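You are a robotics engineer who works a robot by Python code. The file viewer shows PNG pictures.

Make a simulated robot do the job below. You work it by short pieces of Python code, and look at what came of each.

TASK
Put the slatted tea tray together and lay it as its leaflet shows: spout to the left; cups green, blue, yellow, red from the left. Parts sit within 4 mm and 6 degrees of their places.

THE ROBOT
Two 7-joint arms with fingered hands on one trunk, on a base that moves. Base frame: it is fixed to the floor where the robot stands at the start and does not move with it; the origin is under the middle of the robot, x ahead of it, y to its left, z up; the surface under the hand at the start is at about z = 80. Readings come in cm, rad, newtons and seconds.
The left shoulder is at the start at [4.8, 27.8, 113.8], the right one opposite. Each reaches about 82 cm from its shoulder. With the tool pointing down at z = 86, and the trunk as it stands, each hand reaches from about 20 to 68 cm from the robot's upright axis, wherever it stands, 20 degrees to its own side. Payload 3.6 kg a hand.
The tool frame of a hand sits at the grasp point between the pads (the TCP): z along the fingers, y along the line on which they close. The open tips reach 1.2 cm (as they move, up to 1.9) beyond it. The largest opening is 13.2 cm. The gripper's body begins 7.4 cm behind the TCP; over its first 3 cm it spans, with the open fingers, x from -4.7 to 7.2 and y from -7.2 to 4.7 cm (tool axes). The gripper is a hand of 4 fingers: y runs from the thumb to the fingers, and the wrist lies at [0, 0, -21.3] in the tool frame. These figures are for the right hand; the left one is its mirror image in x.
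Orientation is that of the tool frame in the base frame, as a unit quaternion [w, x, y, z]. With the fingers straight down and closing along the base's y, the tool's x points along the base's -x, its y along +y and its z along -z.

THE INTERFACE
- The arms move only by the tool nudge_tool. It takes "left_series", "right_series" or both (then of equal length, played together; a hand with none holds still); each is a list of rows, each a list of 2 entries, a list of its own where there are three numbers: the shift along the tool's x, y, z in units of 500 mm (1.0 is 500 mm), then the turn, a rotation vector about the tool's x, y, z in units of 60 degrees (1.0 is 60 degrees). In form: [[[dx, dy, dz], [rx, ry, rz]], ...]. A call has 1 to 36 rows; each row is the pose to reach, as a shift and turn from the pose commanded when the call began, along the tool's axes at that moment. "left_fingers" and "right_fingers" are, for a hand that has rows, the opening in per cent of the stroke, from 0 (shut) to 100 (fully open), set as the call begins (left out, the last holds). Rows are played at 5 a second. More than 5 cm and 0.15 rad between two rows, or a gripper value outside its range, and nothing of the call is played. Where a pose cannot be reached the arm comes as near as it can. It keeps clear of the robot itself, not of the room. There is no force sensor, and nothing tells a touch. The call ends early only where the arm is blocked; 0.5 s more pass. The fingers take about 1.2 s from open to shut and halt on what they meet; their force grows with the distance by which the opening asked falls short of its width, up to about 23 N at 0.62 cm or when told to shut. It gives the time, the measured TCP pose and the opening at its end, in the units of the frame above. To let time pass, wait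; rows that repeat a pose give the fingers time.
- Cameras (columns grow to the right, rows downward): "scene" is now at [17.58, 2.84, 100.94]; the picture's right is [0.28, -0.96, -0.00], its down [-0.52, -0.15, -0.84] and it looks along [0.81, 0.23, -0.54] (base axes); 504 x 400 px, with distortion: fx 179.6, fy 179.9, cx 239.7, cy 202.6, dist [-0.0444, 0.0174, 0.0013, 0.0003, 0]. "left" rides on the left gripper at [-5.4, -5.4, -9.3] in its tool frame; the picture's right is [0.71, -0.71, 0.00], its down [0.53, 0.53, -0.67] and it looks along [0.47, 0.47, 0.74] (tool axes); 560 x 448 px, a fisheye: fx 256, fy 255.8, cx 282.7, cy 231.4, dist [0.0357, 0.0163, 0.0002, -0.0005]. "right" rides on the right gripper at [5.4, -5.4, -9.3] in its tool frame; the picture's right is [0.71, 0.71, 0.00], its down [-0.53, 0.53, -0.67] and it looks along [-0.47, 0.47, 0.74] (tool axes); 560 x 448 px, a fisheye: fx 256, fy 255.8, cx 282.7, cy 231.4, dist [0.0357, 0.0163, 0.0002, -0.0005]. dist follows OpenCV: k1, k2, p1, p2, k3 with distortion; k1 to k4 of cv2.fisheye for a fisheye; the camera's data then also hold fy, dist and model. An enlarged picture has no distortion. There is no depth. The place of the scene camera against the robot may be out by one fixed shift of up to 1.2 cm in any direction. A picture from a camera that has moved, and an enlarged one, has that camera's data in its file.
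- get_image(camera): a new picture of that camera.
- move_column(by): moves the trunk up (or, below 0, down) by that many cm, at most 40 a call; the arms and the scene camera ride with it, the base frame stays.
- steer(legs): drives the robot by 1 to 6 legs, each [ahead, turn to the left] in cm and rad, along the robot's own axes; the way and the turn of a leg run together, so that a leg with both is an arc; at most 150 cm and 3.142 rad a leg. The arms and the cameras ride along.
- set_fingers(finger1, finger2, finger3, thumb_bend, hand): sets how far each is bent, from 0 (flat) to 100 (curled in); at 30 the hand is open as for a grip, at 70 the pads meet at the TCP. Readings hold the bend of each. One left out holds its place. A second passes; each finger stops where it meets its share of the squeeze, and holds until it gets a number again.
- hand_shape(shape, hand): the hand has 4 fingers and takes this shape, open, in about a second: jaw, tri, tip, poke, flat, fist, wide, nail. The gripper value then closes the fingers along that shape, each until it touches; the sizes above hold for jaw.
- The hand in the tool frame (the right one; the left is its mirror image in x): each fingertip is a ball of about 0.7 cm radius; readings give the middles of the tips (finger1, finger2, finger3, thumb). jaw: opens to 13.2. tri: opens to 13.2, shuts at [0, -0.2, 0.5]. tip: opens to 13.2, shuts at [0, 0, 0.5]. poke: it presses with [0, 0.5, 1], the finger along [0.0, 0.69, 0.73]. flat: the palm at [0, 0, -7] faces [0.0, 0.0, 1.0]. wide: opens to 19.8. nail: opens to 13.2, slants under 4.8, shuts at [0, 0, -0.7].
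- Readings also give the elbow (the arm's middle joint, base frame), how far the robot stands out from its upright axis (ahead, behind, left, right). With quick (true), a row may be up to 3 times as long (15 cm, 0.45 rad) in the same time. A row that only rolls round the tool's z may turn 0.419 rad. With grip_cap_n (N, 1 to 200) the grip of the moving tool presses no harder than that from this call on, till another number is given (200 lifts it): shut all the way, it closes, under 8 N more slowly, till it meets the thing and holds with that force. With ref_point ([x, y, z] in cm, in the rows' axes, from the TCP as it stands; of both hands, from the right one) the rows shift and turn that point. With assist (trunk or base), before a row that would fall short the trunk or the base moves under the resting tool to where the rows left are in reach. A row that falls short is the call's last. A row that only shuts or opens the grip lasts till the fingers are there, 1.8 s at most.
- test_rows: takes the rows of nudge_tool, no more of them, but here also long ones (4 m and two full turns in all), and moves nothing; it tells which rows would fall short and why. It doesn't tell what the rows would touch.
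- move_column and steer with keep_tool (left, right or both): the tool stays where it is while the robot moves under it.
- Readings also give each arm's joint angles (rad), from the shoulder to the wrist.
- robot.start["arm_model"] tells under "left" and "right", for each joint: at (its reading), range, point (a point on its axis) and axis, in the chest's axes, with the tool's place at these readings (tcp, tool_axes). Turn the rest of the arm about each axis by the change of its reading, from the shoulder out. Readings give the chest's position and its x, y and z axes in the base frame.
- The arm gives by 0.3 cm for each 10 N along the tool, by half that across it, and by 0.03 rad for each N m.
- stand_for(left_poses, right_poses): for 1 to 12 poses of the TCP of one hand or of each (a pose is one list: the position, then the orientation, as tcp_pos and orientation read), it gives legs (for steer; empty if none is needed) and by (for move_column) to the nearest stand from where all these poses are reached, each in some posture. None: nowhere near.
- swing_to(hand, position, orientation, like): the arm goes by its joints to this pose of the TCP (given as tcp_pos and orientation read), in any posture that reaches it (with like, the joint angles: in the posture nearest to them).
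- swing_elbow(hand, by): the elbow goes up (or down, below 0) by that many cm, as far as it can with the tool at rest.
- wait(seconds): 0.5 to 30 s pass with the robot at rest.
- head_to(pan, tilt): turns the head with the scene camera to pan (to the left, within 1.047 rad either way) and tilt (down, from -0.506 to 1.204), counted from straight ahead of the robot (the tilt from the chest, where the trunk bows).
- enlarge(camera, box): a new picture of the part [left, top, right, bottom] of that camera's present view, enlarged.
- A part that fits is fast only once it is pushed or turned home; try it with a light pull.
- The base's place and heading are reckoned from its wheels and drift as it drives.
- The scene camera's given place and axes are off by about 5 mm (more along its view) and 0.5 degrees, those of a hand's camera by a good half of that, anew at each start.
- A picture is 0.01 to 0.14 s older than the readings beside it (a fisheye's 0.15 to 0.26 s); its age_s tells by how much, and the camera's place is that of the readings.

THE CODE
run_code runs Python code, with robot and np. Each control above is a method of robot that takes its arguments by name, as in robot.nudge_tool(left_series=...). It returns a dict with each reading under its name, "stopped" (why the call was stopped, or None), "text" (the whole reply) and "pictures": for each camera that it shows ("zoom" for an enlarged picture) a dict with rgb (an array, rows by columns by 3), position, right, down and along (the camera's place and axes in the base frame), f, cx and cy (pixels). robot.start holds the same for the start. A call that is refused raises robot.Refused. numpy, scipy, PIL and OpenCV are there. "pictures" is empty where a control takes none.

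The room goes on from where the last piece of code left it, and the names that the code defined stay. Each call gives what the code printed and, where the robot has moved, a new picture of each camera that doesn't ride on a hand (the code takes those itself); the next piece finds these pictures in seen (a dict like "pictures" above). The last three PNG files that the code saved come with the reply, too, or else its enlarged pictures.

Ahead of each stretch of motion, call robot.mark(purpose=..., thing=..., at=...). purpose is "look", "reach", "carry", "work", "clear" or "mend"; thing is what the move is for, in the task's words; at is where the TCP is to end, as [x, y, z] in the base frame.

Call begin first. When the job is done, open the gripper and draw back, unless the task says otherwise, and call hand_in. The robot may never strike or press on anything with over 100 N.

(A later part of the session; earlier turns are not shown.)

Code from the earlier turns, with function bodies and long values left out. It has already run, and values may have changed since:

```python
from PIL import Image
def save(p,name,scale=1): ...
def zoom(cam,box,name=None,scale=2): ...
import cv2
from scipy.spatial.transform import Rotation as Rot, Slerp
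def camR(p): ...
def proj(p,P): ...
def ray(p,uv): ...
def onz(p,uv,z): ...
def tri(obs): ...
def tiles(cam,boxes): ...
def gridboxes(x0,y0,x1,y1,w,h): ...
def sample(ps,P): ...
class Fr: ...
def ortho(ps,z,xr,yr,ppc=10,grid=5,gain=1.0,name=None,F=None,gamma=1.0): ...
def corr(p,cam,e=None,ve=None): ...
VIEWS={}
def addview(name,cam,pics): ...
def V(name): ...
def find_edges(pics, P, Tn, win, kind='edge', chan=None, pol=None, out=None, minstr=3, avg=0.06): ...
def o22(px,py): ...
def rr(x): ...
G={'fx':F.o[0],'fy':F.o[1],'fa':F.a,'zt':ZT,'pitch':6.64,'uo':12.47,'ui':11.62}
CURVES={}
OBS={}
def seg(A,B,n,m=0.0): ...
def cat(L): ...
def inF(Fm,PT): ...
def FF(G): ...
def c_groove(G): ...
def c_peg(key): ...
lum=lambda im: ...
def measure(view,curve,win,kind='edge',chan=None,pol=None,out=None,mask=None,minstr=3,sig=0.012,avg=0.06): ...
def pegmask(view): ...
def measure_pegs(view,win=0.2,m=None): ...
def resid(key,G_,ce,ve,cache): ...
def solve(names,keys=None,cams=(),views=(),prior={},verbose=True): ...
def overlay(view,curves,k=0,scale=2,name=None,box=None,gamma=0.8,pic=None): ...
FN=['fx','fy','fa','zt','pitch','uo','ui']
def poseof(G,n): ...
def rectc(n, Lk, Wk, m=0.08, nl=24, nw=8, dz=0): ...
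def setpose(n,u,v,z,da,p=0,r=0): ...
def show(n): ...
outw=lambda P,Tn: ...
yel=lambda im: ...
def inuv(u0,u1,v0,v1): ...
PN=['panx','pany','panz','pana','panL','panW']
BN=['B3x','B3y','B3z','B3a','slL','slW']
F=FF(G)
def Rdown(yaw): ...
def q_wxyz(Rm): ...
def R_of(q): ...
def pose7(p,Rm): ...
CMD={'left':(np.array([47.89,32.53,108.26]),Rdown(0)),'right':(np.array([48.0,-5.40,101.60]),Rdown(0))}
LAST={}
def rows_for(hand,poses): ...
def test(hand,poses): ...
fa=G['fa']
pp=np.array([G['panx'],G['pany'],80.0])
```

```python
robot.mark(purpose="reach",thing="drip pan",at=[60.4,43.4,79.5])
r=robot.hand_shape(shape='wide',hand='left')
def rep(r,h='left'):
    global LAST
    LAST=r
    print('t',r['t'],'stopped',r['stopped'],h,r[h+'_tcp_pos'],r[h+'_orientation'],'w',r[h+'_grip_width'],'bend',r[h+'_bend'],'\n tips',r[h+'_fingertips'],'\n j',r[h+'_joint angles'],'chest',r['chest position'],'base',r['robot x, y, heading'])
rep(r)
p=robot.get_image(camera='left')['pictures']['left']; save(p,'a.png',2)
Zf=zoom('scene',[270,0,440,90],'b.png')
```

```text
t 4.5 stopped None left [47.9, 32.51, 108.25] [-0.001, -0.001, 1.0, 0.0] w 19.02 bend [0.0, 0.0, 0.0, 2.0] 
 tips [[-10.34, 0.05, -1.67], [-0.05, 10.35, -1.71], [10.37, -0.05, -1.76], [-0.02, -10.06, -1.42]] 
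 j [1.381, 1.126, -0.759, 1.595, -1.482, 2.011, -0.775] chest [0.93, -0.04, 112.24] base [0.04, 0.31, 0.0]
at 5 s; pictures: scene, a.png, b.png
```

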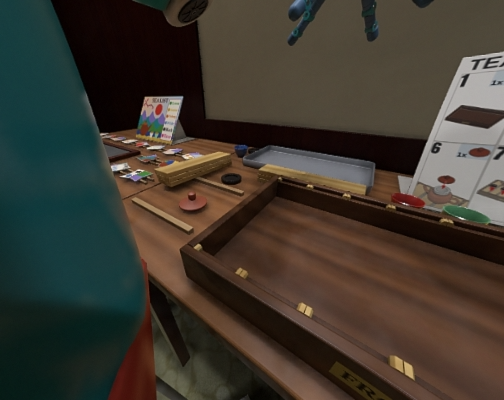

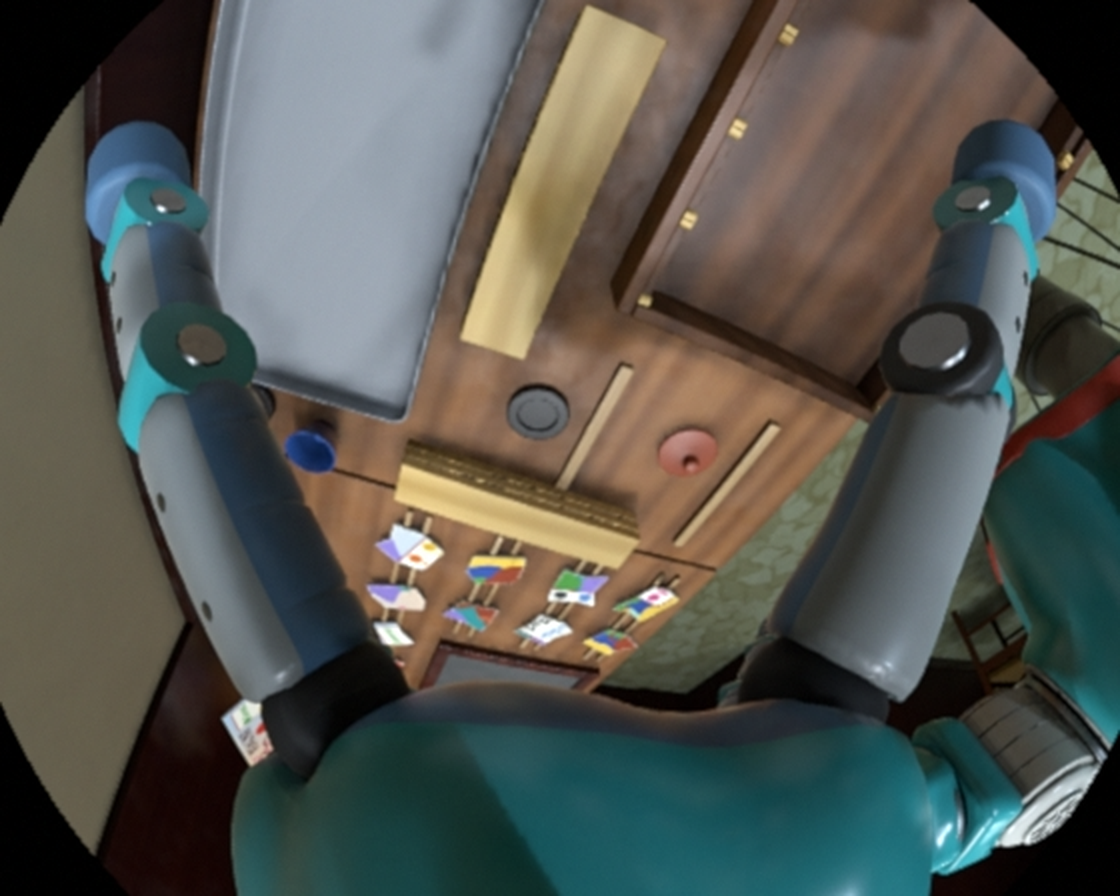

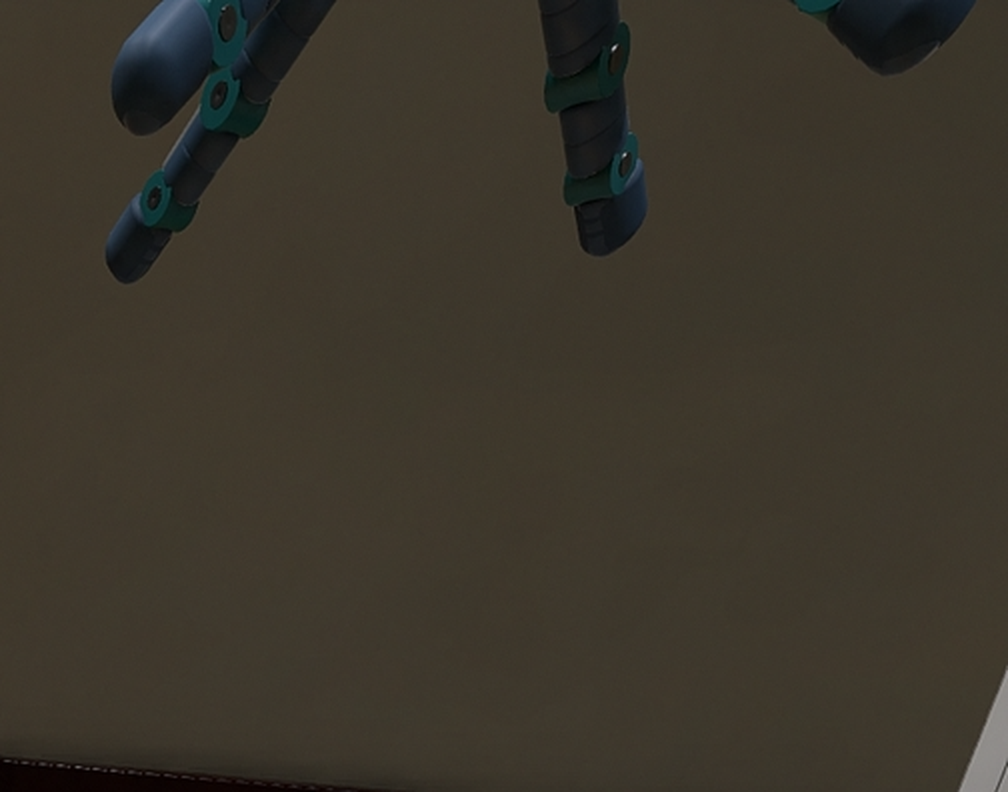

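```python
def dense(way,rad=4.0):
    P=[np.array(w[0],float) for w in way]; Rs=[w[1] for w in way]; n=len(P)
    L=[max(np.linalg.norm(P[i+1]-P[i]),1e-6) for i in range(n-1)]
    def at(t):
        i=min(int(t),n-2); f=t-i
        return P[i]+(P[i+1]-P[i])*f, Rs[i]*Rot.from_rotvec((Rs[i].inv()*Rs[i+1]).as_rotvec()*f)
    out=[]; t=0
    for i in range(1,n):
        if i<n-1:
            r=way[i][2] if len(way[i])>2 else rad
            a=min(r/L[i-1],0.5 if i>1 else 0.9); b=min(r/L[i],0.5 if i<n-2 else 0.9)
            out+=[at(x) for x in np.linspace(t,i-a,40,endpoint=False)]
            A,B,C=at(i-a),at(i),at(i+b); ra=(B[1].inv()*A[1]).as_rotvec(); rc=(B[1].inv()*C[1]).as_rotvec()
            out+=[((1-s)**2*A[0]+2*s*(1-s)*B[0]+s*s*C[0],B[1]*Rot.from_rotvec((1-s)**2*ra+s*s*rc)) for s in np.linspace(0,1,25,endpoint=False)]
            t=i+b
        else: out+=[at(x) for x in np.linspace(t,i,40)]
    return out
def plan(hand,way,v=4.2,w=0.135,rad=4.0,acc=3,dec=3.5,n=None):
    D=dense([CMD[hand]]+list(way),rad); P=np.array([d[0] for d in D]); Rs=Rot.concatenate([d[1] for d in D])
    rv=(Rs[:-1].inv()*Rs[1:]).as_rotvec(); ang=np.linalg.norm(rv,axis=1)
    wl=np.where(np.linalg.norm(rv[:,:2],axis=1)<1e-7,w,w)
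    s=np.r_[0,np.cumsum(np.maximum(np.linalg.norm(np.diff(P,axis=0),axis=1)/v,ang/wl)+1e-9)]
    N=n or max(int(np.ceil(s[-1]+(acc+dec)/2)),2)
    if n is None and s[-1]<(acc+dec)/2: N=max(int(np.ceil(2*np.sqrt(s[-1]*(acc+dec)/2))),1)
    tt=np.linspace(0,N,N*50+1); vel=np.minimum(1,np.minimum(tt/acc,(N-tt)/dec))+1e-6
    c=np.cumsum(vel); c=(c-c[0])/(c[-1]-c[0])*s[-1]; sk=np.minimum(c[50::50],s[-1])
    sl=Slerp(s,Rs)
    return [(np.array([np.interp(x,s,P[:,j]) for j in range(3)]),sl(x)) for x in sk]
def pose_of(r,h): return np.array(r[h+'_tcp_pos']),R_of(r[h+'_orientation'])
def play(left=None,right=None,lf=None,rf=None,quiet=False,**kw):
    H={h:list(s) for h,s in(('left',left),('right',right)) if s is not None}
    N=max(len(s) for s in H.values())
    for h in H: H[h]+=[H[h][-1]]*(N-len(H[h]))
    for i0 in range(0,N,36):
        args=dict(kw)
        for h in H: args[h+'_series']=rows_for(h,H[h][i0:i0+36])
        if i0==0:
            if lf is not None: args['left_fingers']=float(lf)
            if rf is not None: args['right_fingers']=float(rf)
        r=robot.nudge_tool(**args)
        for h in H: CMD[h]=H[h][min(i0+35,N-1)]
        if r['stopped']: print('STOPPED',r['text']); break
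    global LAST; LAST=r
    for h in H:
        p,Rm=pose_of(r,h); e=p-CMD[h][0]; er=(Rm*CMD[h][1].inv()).as_rotvec()
        if not quiet: print('%s N=%d t=%.1f pos'%(h,N,r['t']),p,'uv',F.l(p)[:2],'err',e,'mrad',np.round(er*1000,1),'w',r[h+'_grip_width'],'\n  tips',r[h+'_fingertips'],'bend',r[h+'_bend'],'j',r[h+'_joint angles'],'chest',r['chest position'])
    if 'short' in r['text'] or 'block' in r['text']: print(r['text'][:500])
    return r
def boxes_for(p,P,size,margin=12):
    uv=proj(p,np.asarray(P,float)); h,w=p['rgb'].shape[:2]
    ok=(uv[:,0]>2)&(uv[:,0]<w-2)&(uv[:,1]>2)&(uv[:,1]<h-2); uv=uv[ok]; B=[]; sx,sy=size
    while len(uv):
        best=None
        u0=uv[np.argmin(uv[:,0]+0.3*uv[:,1])]
        for dx in np.linspace(margin,sx-margin,5):
            for dy in np.linspace(margin,sy-margin,5):
                x=np.clip(u0[0]-dx,0,w-sx); y=np.clip(u0[1]-dy,0,h-sy)
                k=(uv[:,0]>=(x+margin-.01 if x>0 else 0))&(uv[:,0]<=(x+sx-margin+.01 if x<w-sx else w))&(uv[:,1]>=(y+margin-.01 if y>0 else 0))&(uv[:,1]<=(y+sy-margin+.01 if y<h-sy else h))
                if best is None or k.sum()>best[0].sum(): best=(k,x,y)
        k,x,y=best
        if not k.any(): break
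        B.append([x,y,x+sx,y+sy]); uv=uv[~k]
    return B
def snap(name,cam,P=None,size=None,png=None):
    p=robot.get_image(camera=cam)['pictures'][cam]
    size=size or ((126,100) if cam=='scene' else (160,160))
    T_=tiles(cam,boxes_for(corr(p,cam),P,size)) if P is not None else []
    addview(name,cam,T_+[p]); VIEWS[name]['full']=p; VIEWS[name]['read']=LAST
    if png: save(p,png,2)
    return len(T_)
def pegpts(): return c_groove(G)[0][1::3]
robot.mark(purpose="reach",thing="drip pan",at=[60.4,43.4,80.7])
pp=np.array([G['panx'],G['pany'],0]); Rp=Rdown(G['pana']-np.pi/2)
pl=plan('left',[(pp+[-2,-1.5,96],Rp),(pp+[0,0,87],Rp)])
print(test('left',pl).split('\n')[0])
r=play(left=pl,lf=80)
print(snap('L1','left',np.vstack([pegpts(),CURVES['pan'](G)[0],CURVES['B3'](G)[0],F.w([[32,43.5,84],[42,43,81]])]),png='a.png'))
Zf=zoom('scene',[250,105,390,215],'b.png')
```

```text
every row is in reach
left N=10 t=7.7 pos [60.43 43.49 87.3 ] uv [35.619 20.656] err [-0.016  0.049  0.3  ] mrad [-3.9 -0.8  1.7] w 15.79 
  tips [[-8.54, -0.03, -0.26], [-0.05, 8.6, -0.36], [8.58, 0.01, -0.3], [0.05, -8.6, -0.23]] bend [18.0, 18.0, 18.0, 9.0] j [1.281, 0.881, -1.127, 0.759, -1.642, 1.508, -1.049] chest [0.93, -0.04, 112.27]
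8
at 8 s; pictures: scene, a.png, b.png
```

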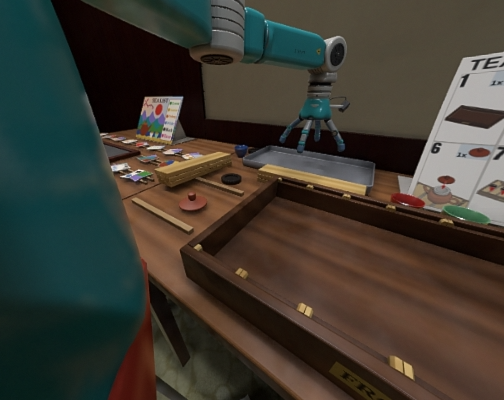

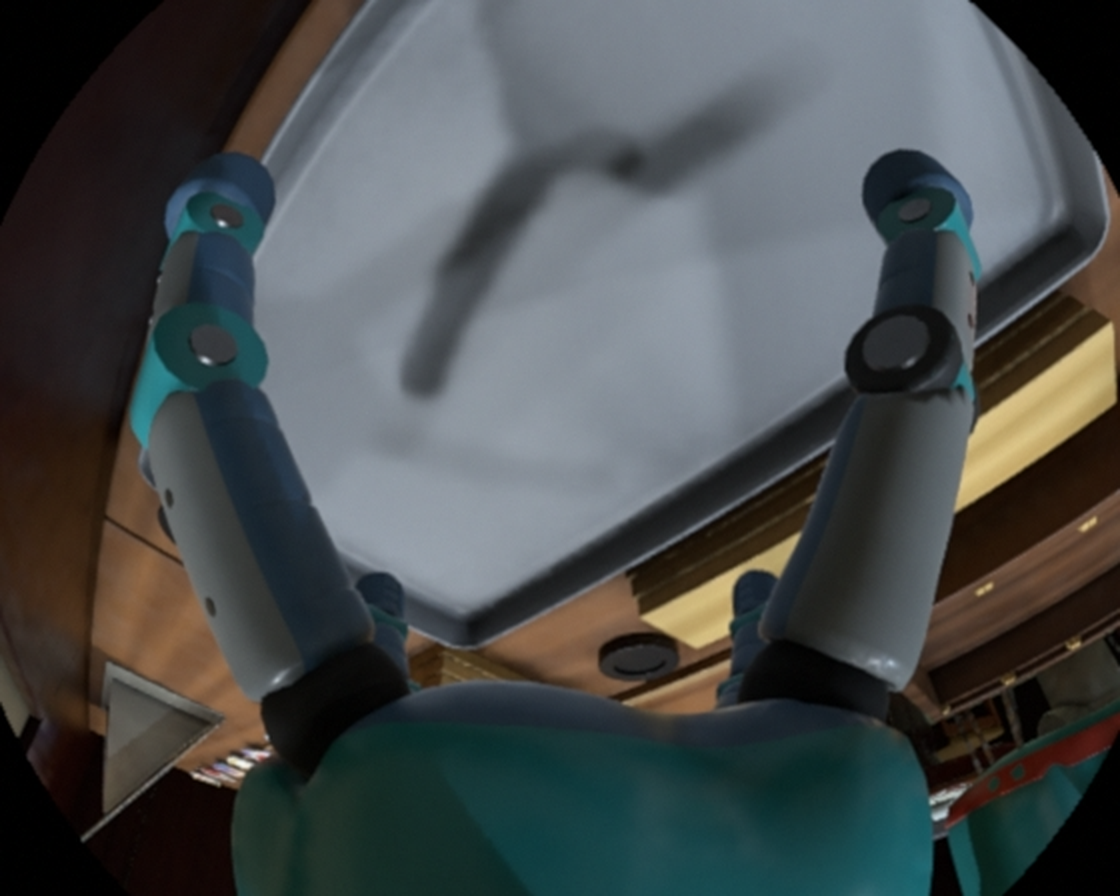

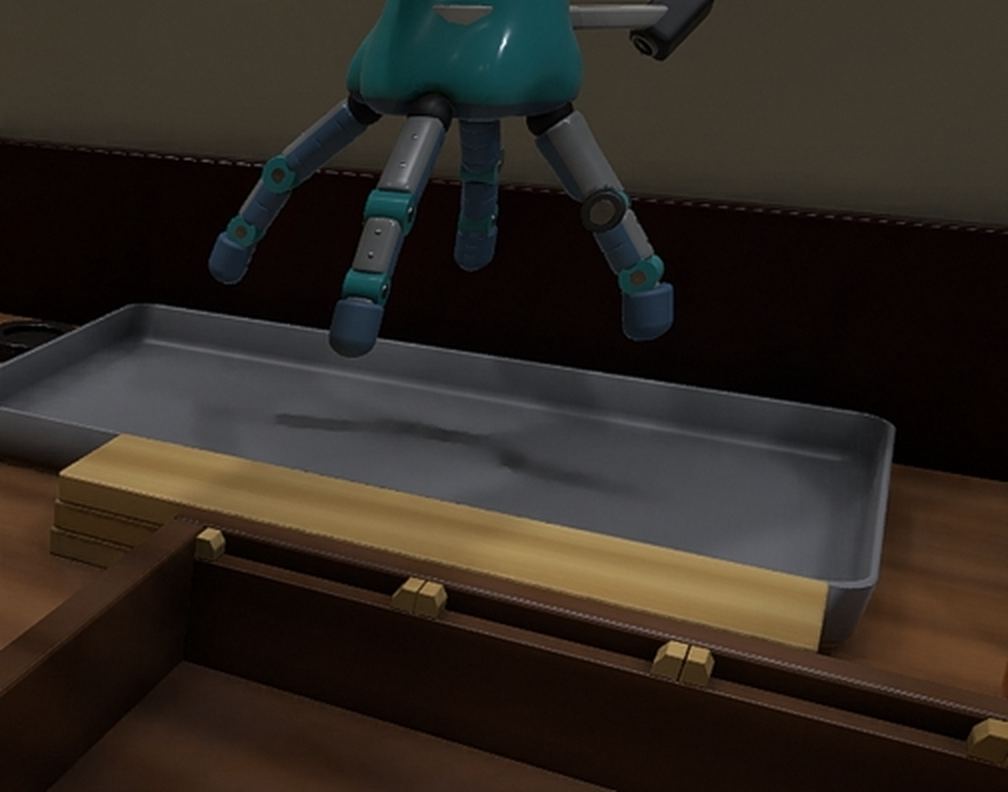

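```python
def notblocked(view,P,dark=False):
    return np.ones(len(P),bool)
print(measure('L1','pan',0.25,'bright',lum,sig=0.03,mask=lambda P:~(inuv(30,50,20,50)(P)|inuv(20,30,10.5,18.5)(P))))
print(measure('L1','B3',0.25,'edge',yel,-1,outw,sig=0.03,minstr=6,mask=lambda P:~inuv(0,30,10,21)(P)))
print(measure_pegs('L1',0.25))
ALLV=['S2','L0','R0','L1']
solve(FN+PN+BN,cams=('left','right','scene'),views=ALLV,verbose=2); F=FF(G); show('pan'); show('B3')
overlay('L1',['pan','B3','groove'],k=-1,name='a.png');
ortho(V('L1'),G['panz'],(14,50),(0,42),26,grid=2,F=F,gamma=0.7,name='b.png');
```

```text
5
17
(array([0, 0, 0, 0, 0, 0, 0, 0, 0, 0]), 0)
fx=35.807(0.122) fy=10.812(0.121) fa=0.400(0.002) zt=85.615(0.160) pitch=6.587(0.012) uo=12.256(0.024) ui=11.452(0.022) panx=60.428(0.115) pany=43.415(0.114) panz=82.840(0.162) pana=1.971(0.002) panL=36.349(0.073) panW=20.107(0.043) B3x=48.290(0.109) B3y=33.215(0.110) B3z=83.866(0.160) B3a=1.971(0.002) slL=24.295(0.046) slW=5.124(0.013)
left [0.149 0.805 4.535] [0.099 0.253 0.046] sd [1.008 1.485 1.654] [0.12  0.132 0.137]
right [ 0.676 -1.017  6.02 ] [0.166 0.242 0.409] sd [1.093 1.565 1.692] [0.145 0.151 0.151]
scene [-2.502 -9.685  1.987] [ 0.069 -0.008 -0.07   0.131 -0.171  0.073] sd [0.836 1.868 1.314] [0.304 0.305 0.388 0.336 0.359 0.346]
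S2/groove:21,0.002 S2/pegi:14,0.007 S2/pego:14,0.004 L0/groove:27,0.005 L0/pegi:17,0.007 L0/pego:18,0.007 R0/groove:24,0.004 R0/pegi:16,0.003 R0/pego:16,0.003 L0/pan:58,0.006 S2/pan:44,0.004 L0/B3:64,0.005 S2/B3:40,0.005 R0/B3:12,0.007 L1/pan:5,0.015 L1/B3:17,0.005
pan base [60.428 43.415 82.84 ] frame u,v [35.364 20.458] deg [90.022  0.     0.   ]
B3 base [48.29  33.215 83.866] frame u,v [20.214 15.783] deg [90.021  0.     0.   ]
at 8 s; pictures: a.png, b.png
```

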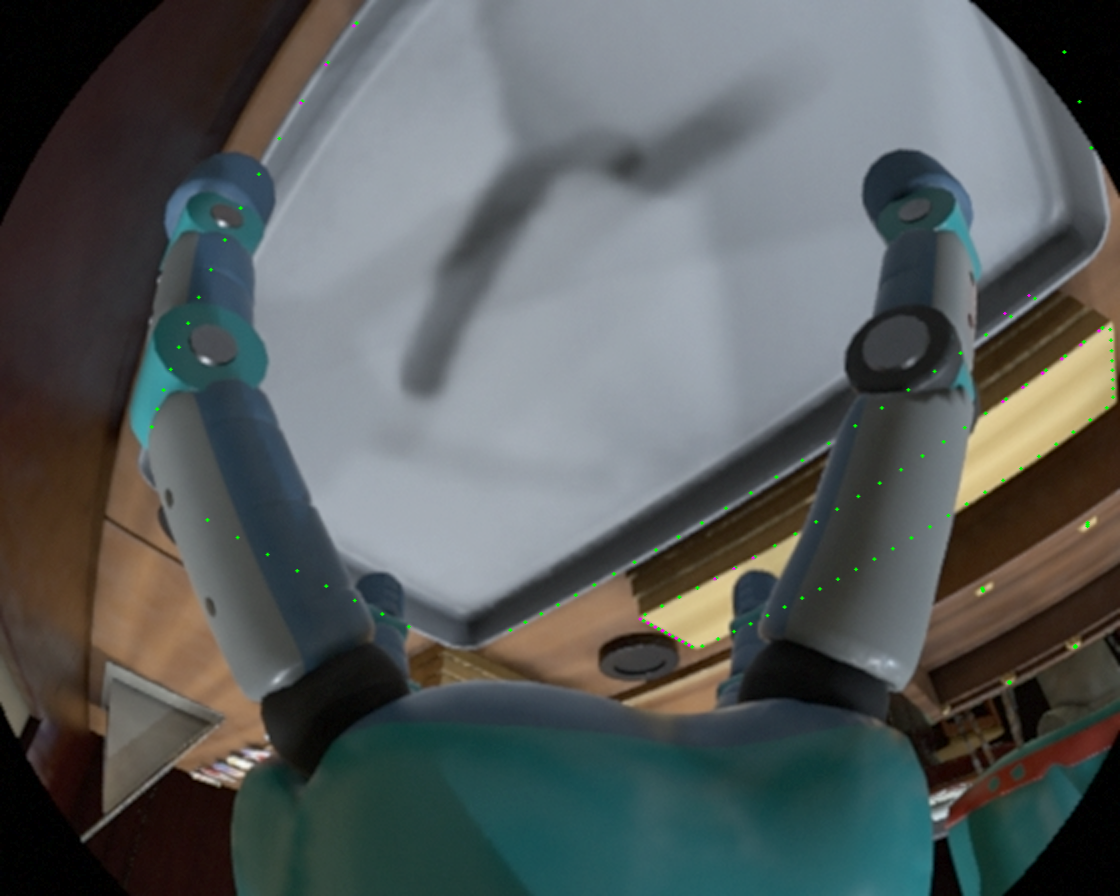

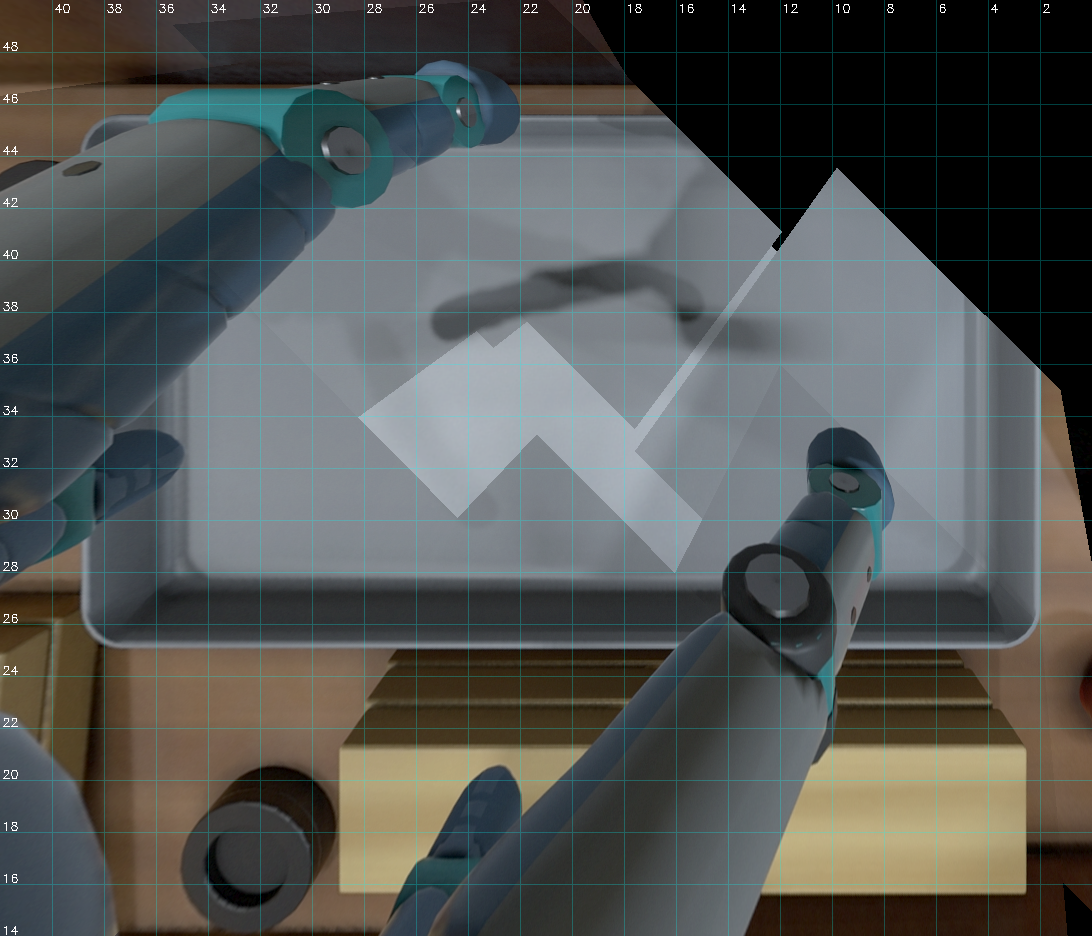

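```python
ERR={'left':(np.zeros(3),np.zeros(3)),'right':(np.zeros(3),np.zeros(3))}
def upd(h,r=None):
    p,Rm=pose_of(r or LAST,h); ERR[h]=(p-CMD[h][0],(Rm*CMD[h][1].inv()).as_rotvec())
def aim(h,p,Rm,*rest): return (np.array(p,float)-ERR[h][0],Rot.from_rotvec(-ERR[h][1])*Rm)+rest
upd('left')
pp=np.array([G['panx'],G['pany'],0]); Rp=Rdown(G['pana']-np.pi/2)
r=play(left=plan('left',[aim('left',pp+[0,0,80.95],Rp)],v=2.2))
r=play(left=[CMD['left']]*2,lf=90.5)
snap('tmp','left',png='a.png'); Zf=zoom('scene',[250,105,390,215],'b.png')
```

```text
left N=7 t=9.4 pos [60.38 43.38 80.79] uv [35.306 20.445] err [-0.064  0.014  0.14 ] mrad [ 0.4 -2.   2.5] w 15.79 
  tips [[-8.54, -0.03, -0.26], [-0.05, 8.6, -0.36], [8.58, 0.01, -0.3], [0.05, -8.6, -0.23]] bend [18.0, 18.0, 18.0, 9.0] j [1.206, 0.798, -1.147, 0.658, -1.662, 1.396, -1.093] chest [0.94, -0.03, 112.27]
left N=2 t=10.9 pos [60.42 43.36 80.84] uv [35.335 20.411] err [-0.024 -0.006  0.19 ] mrad [ 1.2 -5.9  2.5] w 18.06 
  tips [[-9.16, -0.06, -0.58], [-0.01, 9.61, -1.02], [9.21, 0.08, -0.53], [-0.03, -9.6, -1.1]] bend [10.0, 6.0, 10.0, 0.0] j [1.206, 0.803, -1.147, 0.667, -1.663, 1.391, -1.086] chest [0.92, -0.04, 112.27]
at 11 s; pictures: scene, a.png, b.png
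```

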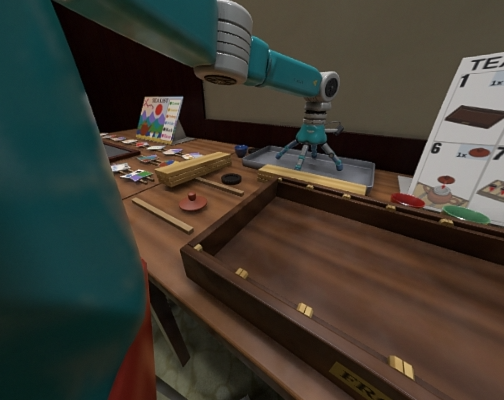

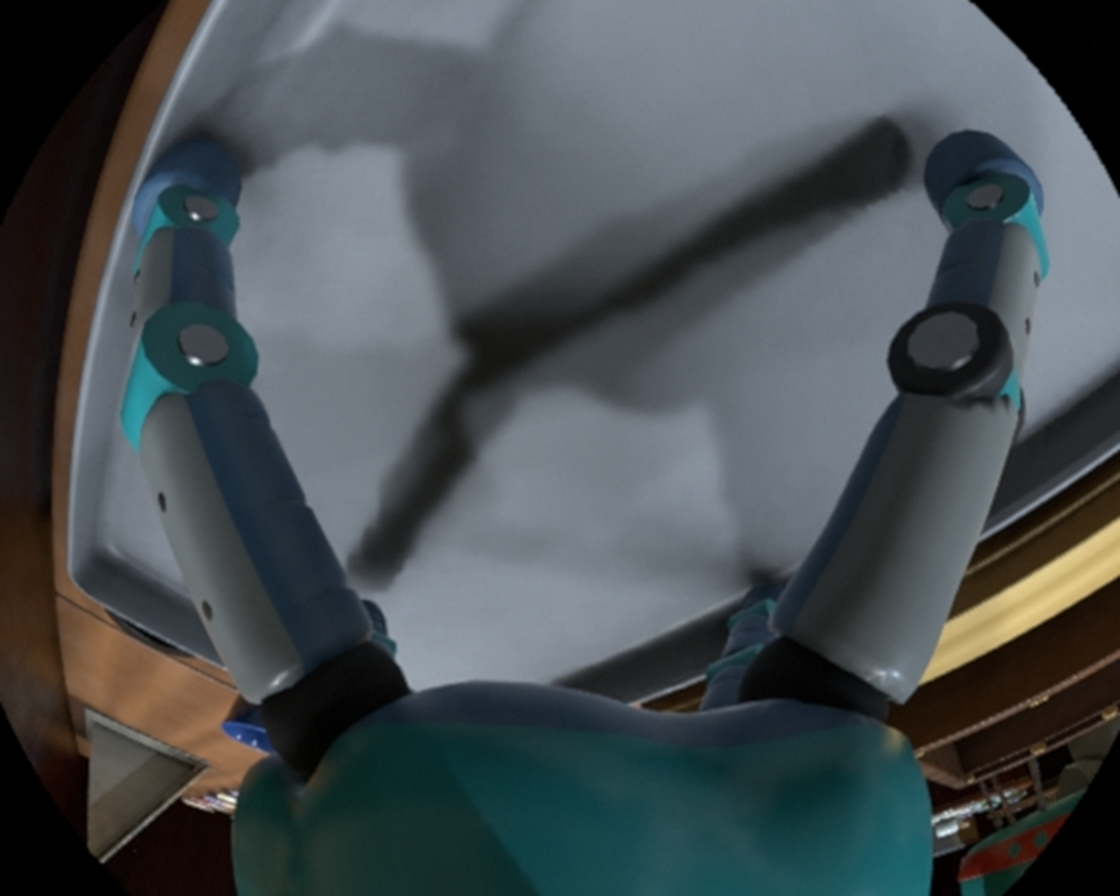

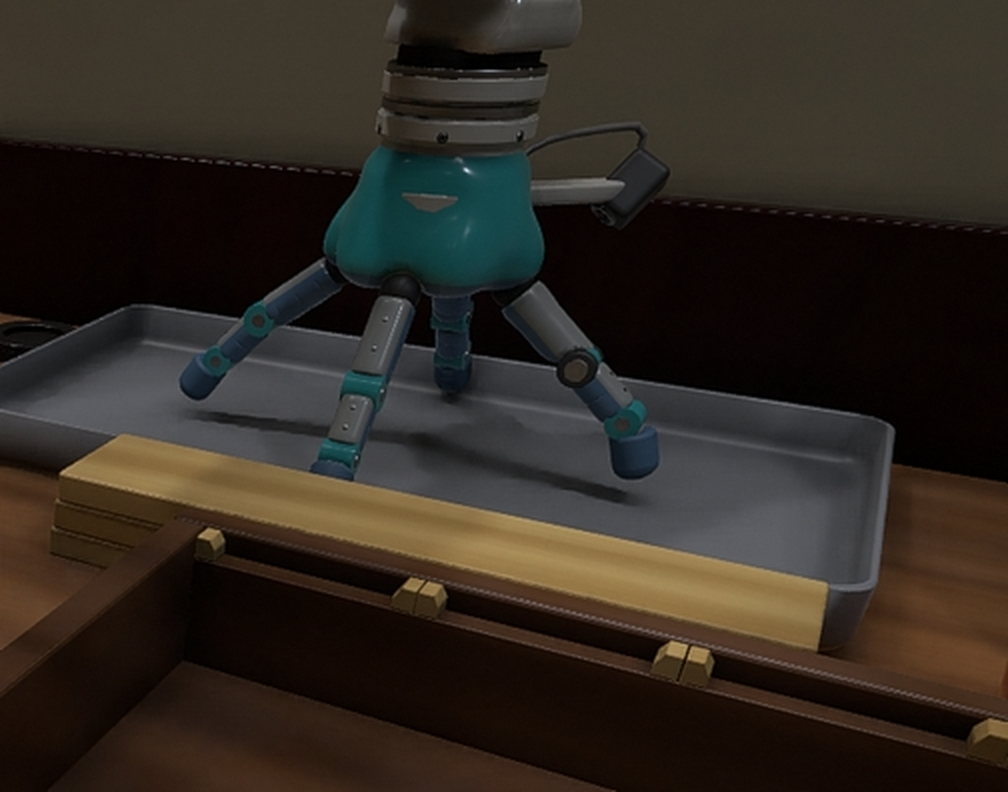

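```python
robot.mark(purpose="carry",thing="drip pan",at=[35.8,10.8,81.6])
upd('left')
r=play(left=plan('left',[aim('left',pp+[0,0,83.5],Rp)],v=1.0))
snap('tmp','left',png='a.png'); Zf=zoom('scene',[235,105,385,215],'b.png')
```

```text
left N=6 t=12.6 pos [60.36 43.48 83.41] uv [35.327 20.545] err [-0.093  0.059  0.1  ] mrad [-3.9 -0.8  3.2] w 17.99 
  tips [[-9.5, -0.05, -0.83], [-0.01, 9.61, -1.02], [8.79, -0.03, -0.3], [-0.03, -9.6, -1.1]] bend [7.0, 6.0, 13.0, 0.0] j [1.239, 0.833, -1.14, 0.695, -1.648, 1.445, -1.08] chest [0.97, -0.02, 112.27]
at 13 s; pictures: scene, a.png, b.png
```

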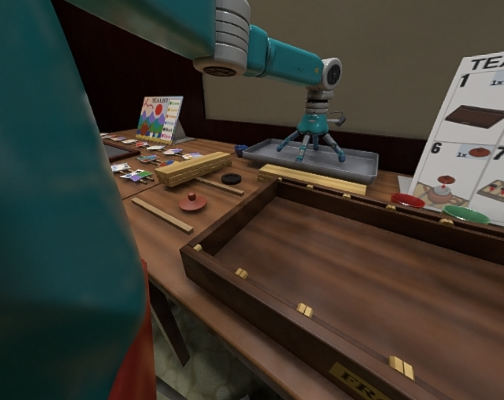

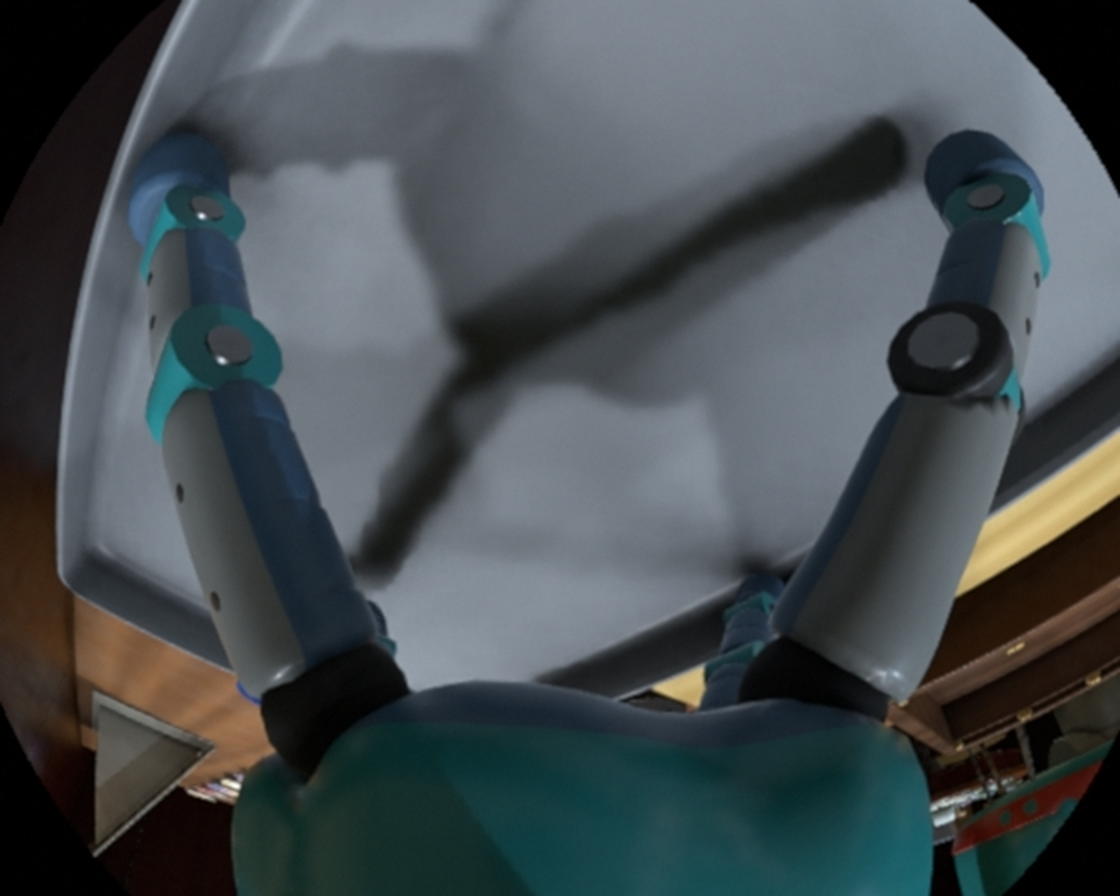

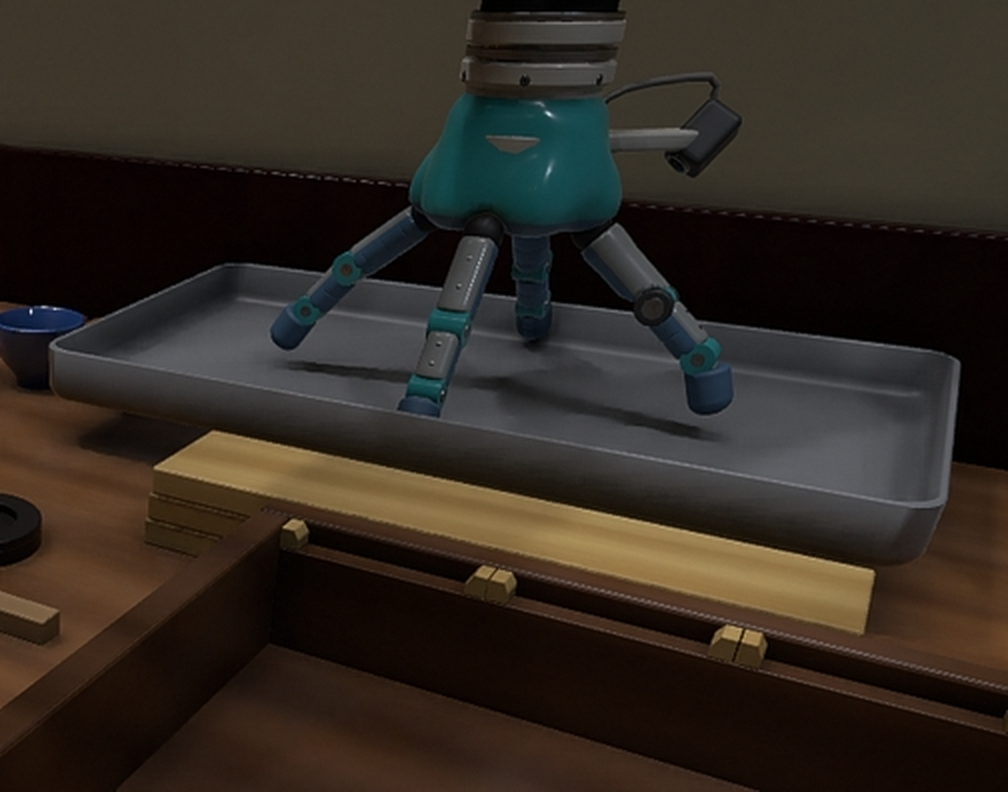

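```python
upd('left')
Rf=Rdown(G['fa'])
pl=plan('left',[aim('left',pp+[0,0,89.3],Rp,3.0),aim('left',F.w([13,17.5,89.5]),Rf,9.0),aim('left',F.w([-0.35,0,88.2]),Rf)],v=2.6,acc=4,dec=4)
print(len(pl),test('left',pl[:36]).split('\n')[0])
r=play(left=pl)
snap('L2','left',pegpts(),png='a.png')
snap('R2','right',pegpts(),png='b.png')
```

```text
23 every row is in reach
left N=23 t=17.7 pos [35.52 10.43 88.17] uv [-0.413 -0.24 ] err [-0.057 -0.187  0.07 ] mrad [-2.  -0.4  0.5] w 18.05 
  tips [[-9.24, 0.01, -0.59], [-0.01, 9.61, -1.02], [9.03, 0.03, -0.4], [-0.03, -9.6, -1.1]] bend [9.0, 6.0, 11.0, 0.0] j [1.276, 0.702, -1.18, 2.082, -1.731, 1.641, 0.428] chest [0.94, -0.03, 112.27]
at 18 s; pictures: scene, a.png, b.png
```

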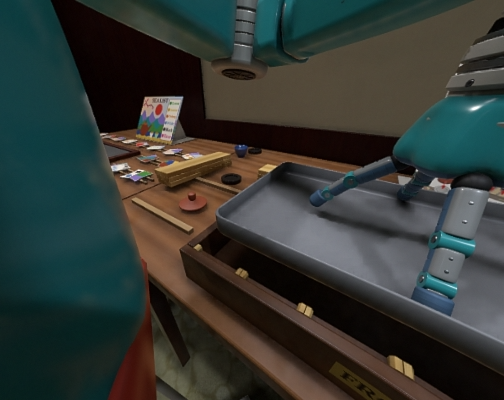

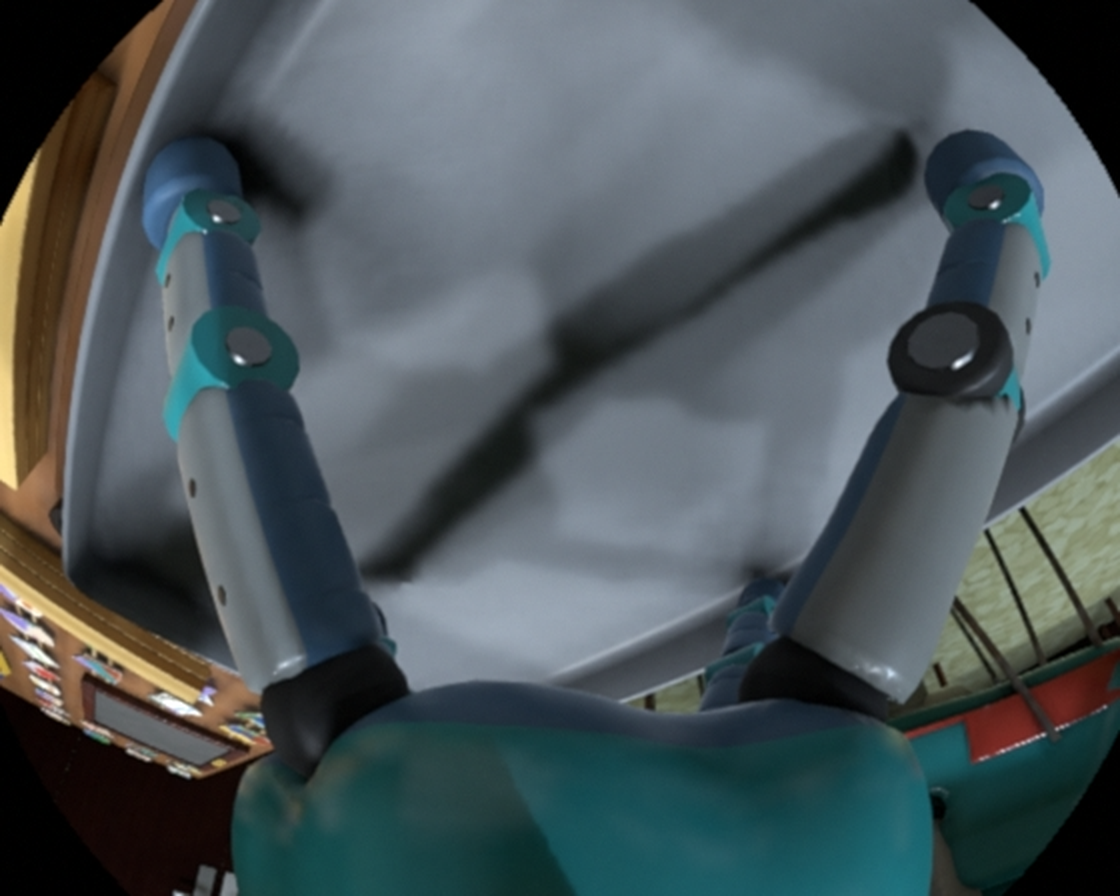

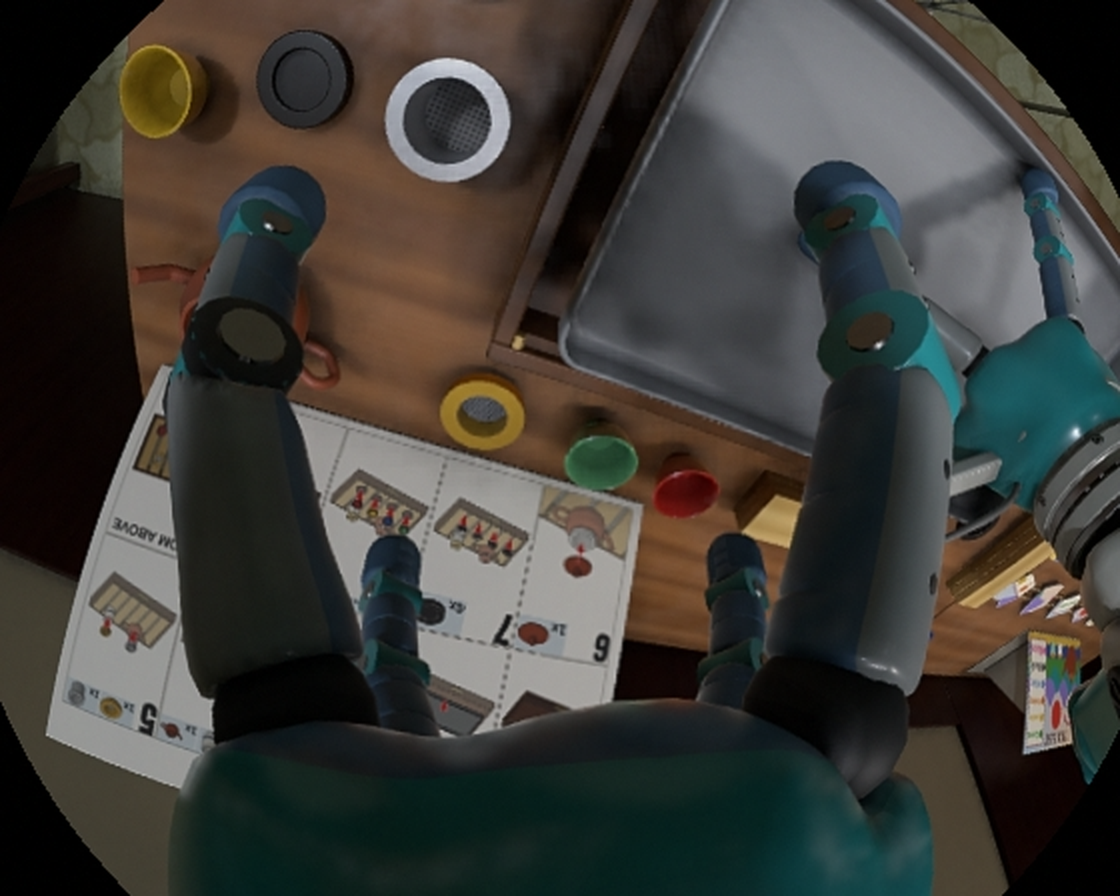

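```python
setpose('pn2',-0.3,-0.2,89.9,np.pi/2)
CURVES['pn2']=rectc('pn2','panL','panW',0.2)
snap('S3','scene',np.vstack([CURVES['pn2'](G)[0],pegpts()]))
snap('R2','right',np.vstack([CURVES['pn2'](G)[0]]))
snap('L2','left',np.vstack([CURVES['pn2'](G)[0]]))
VIEWS['S3']['ve']=VIEWS['S2']['ve'].copy(); VIEWS['R2']['ve']=VIEWS['R0']['ve'].copy()
P2=['pn2x','pn2y','pn2z','pn2a','pn2p','pn2r']
for win in(0.5,0.25):
    print([measure(v,'pn2',win,'bright',lum,sig=0.04) for v in('S3','R2','L2')])
    solve(P2,keys=[(v,'pn2') for v in('S3','R2','L2')]); show('pn2')
overlay('S3',['pn2','groove'],k=-1,name='a.png');overlay('R2',['pn2','groove'],k=-1,name='b.png');
```

```text
[37, 48, 28]
pn2x=35.640(0.010) pn2y=10.346(0.019) pn2z=90.171(0.009) pn2a=1.968(0.001) pn2p=-0.006(0.001) pn2r=-0.003(0.001)
S3/pn2:37,0.029 R2/pn2:48,0.033 L2/pn2:28,0.011
pn2 base [35.64  10.346 90.171] frame u,v [-0.335 -0.364] deg [89.891 -0.328 -0.186]
[36, 48, 26]
pn2x=35.636(0.009) pn2y=10.343(0.015) pn2z=90.162(0.010) pn2a=1.969(0.001) pn2p=-0.008(0.001) pn2r=-0.003(0.001)
S3/pn2:36,0.048 R2/pn2:48,0.021 L2/pn2:26,0.018
pn2 base [35.636 10.343 90.162] frame u,v [-0.34  -0.365] deg [89.922 -0.484 -0.186]
at 18 s; pictures: a.png, b.png
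```

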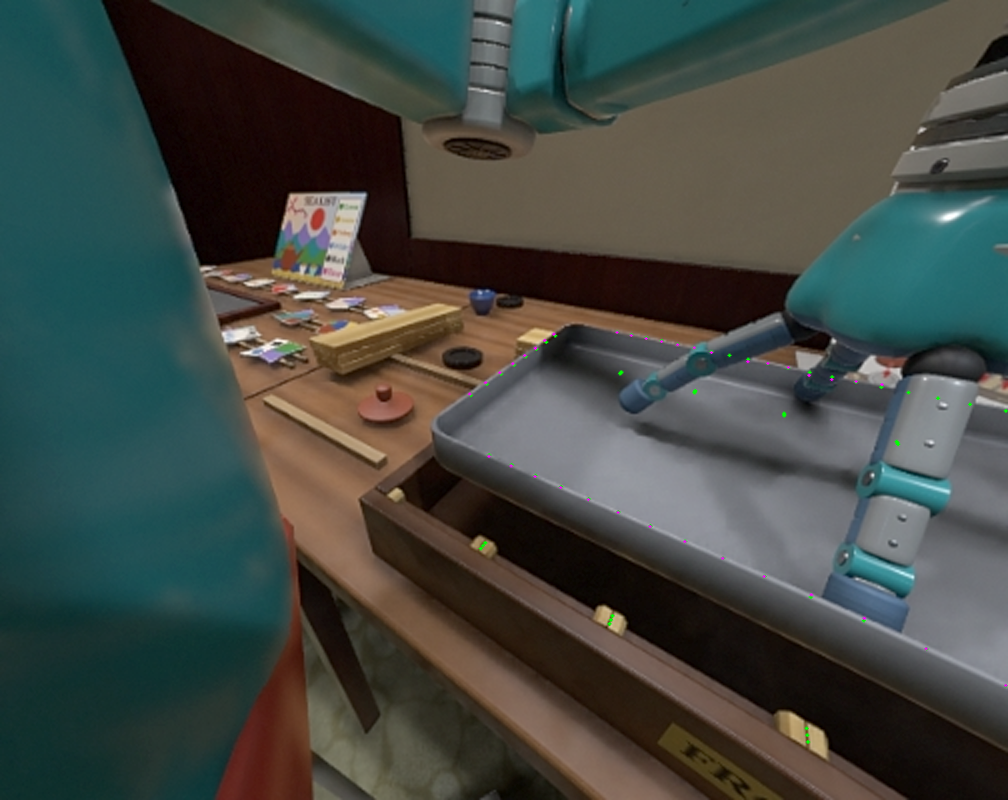

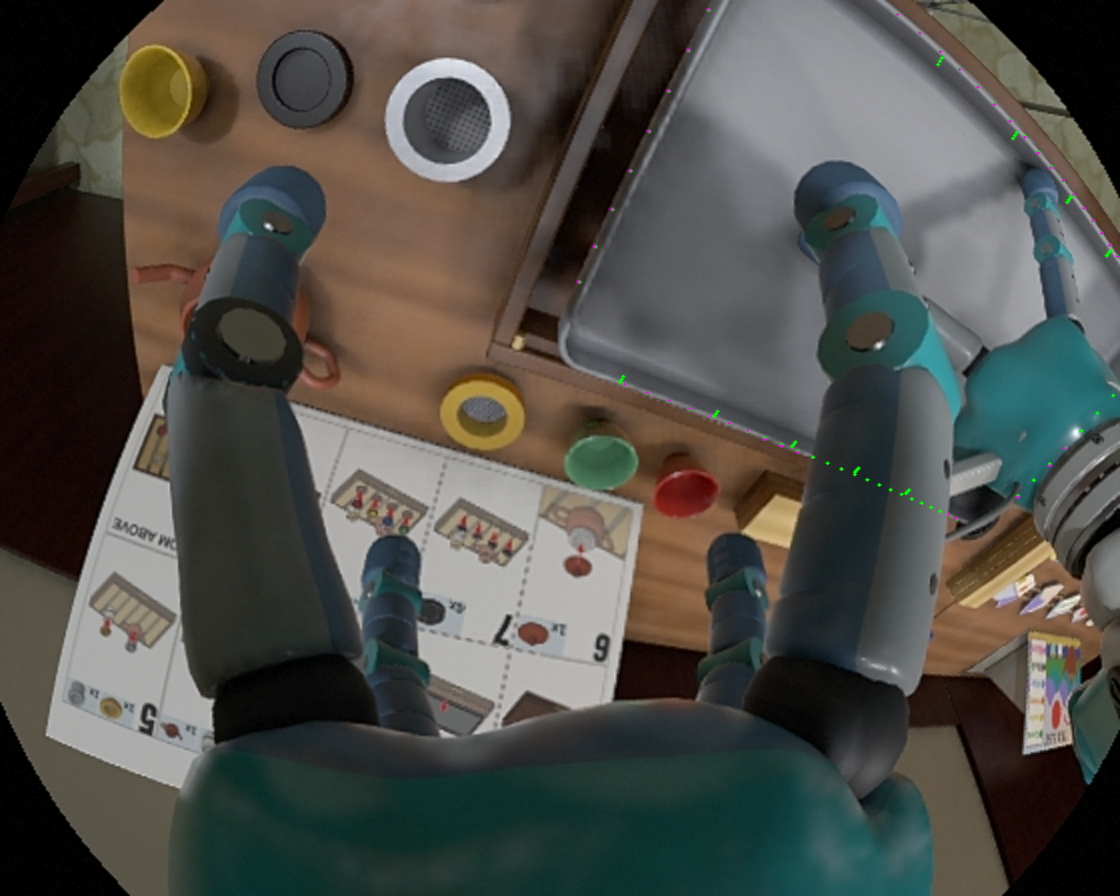

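```python
G.update(zfl=81.4,vi=19.8,zle=84.4,vo=20.95,uout=13.45)
CURVES['floorL']=lambda G: inF(FF(G),seg([-9,G['vi'],G['zfl']],[10,G['vi'],G['zfl']],14))
CURVES['floorR']=lambda G: inF(FF(G),seg([-9,-G['vi'],G['zfl']],[10,-G['vi'],G['zfl']],14))
CURVES['floorB']=lambda G: inF(FF(G),seg([G['ui'],-18,G['zfl']],[G['ui'],18,G['zfl']],24))
CURVES['floorF']=lambda G: inF(FF(G),seg([-G['ui'],-18,G['zfl']],[-G['ui'],18,G['zfl']],24))
for v,c in[('S2','floorL'),('S2','floorB'),('L0','floorL'),('L0','floorF'),('R0','floorL'),('R0','floorB'),('R0','floorF')]: measure(v,c,0.4,'edge',lum,sig=0.03,minstr=2)
solve(['zfl','vi'],keys=[k for k in OBS if k[1].startswith('floor')])
E=VIEWS['S0']['pics'][5]['rgb']; print(E.shape)
src=(np.float32([[201,184],[790,162],[801,572],[213,598]])+0.5)/2-0.5
ppc=26
def uv2px(u,v): return np.array([(23-v)*ppc,(15.5-u)*ppc])
dst=np.float32([uv2px(13.45,20.95),uv2px(13.45,-20.95),uv2px(-13.45,-20.95),uv2px(-13.45,20.95)])
Hm=cv2.getPerspectiveTransform(src,dst)
RE=cv2.warpPerspective(E,Hm,(46*ppc,31*ppc),flags=cv2.INTER_CUBIC)
im=np.clip(RE*1.9,0,255).astype(np.uint8); ov=im.copy()
for v in range(-22,23,2): cv2.line(ov,(int((23-v)*ppc),0),(int((23-v)*ppc),2000),(0,255,255),1); cv2.putText(im,str(v),(int((23-v)*ppc),12),0,0.4,(0,0,0),1)
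for u in range(-14,15,2): cv2.line(ov,(0,int((15.5-u)*ppc)),(2000,int((15.5-u)*ppc)),(0,255,255),1); cv2.putText(im,str(u),(0,int((15.5-u)*ppc)),0,0.4,(0,0,0),1)
Image.fromarray(cv2.addWeighted(im,0.8,ov,0.2,0)).save('a.png')
```

```text
zfl=81.372(0.006) vi=19.722(0.008)
S2/floorL:14,0.010 S2/floorB:20,0.009 L0/floorL:11,0.009 L0/floorF:21,0.009 R0/floorL:12,0.015 R0/floorB:15,0.013 R0/floorF:24,0.004
(396, 504, 3)
at 18 s; pictures: a.png
```

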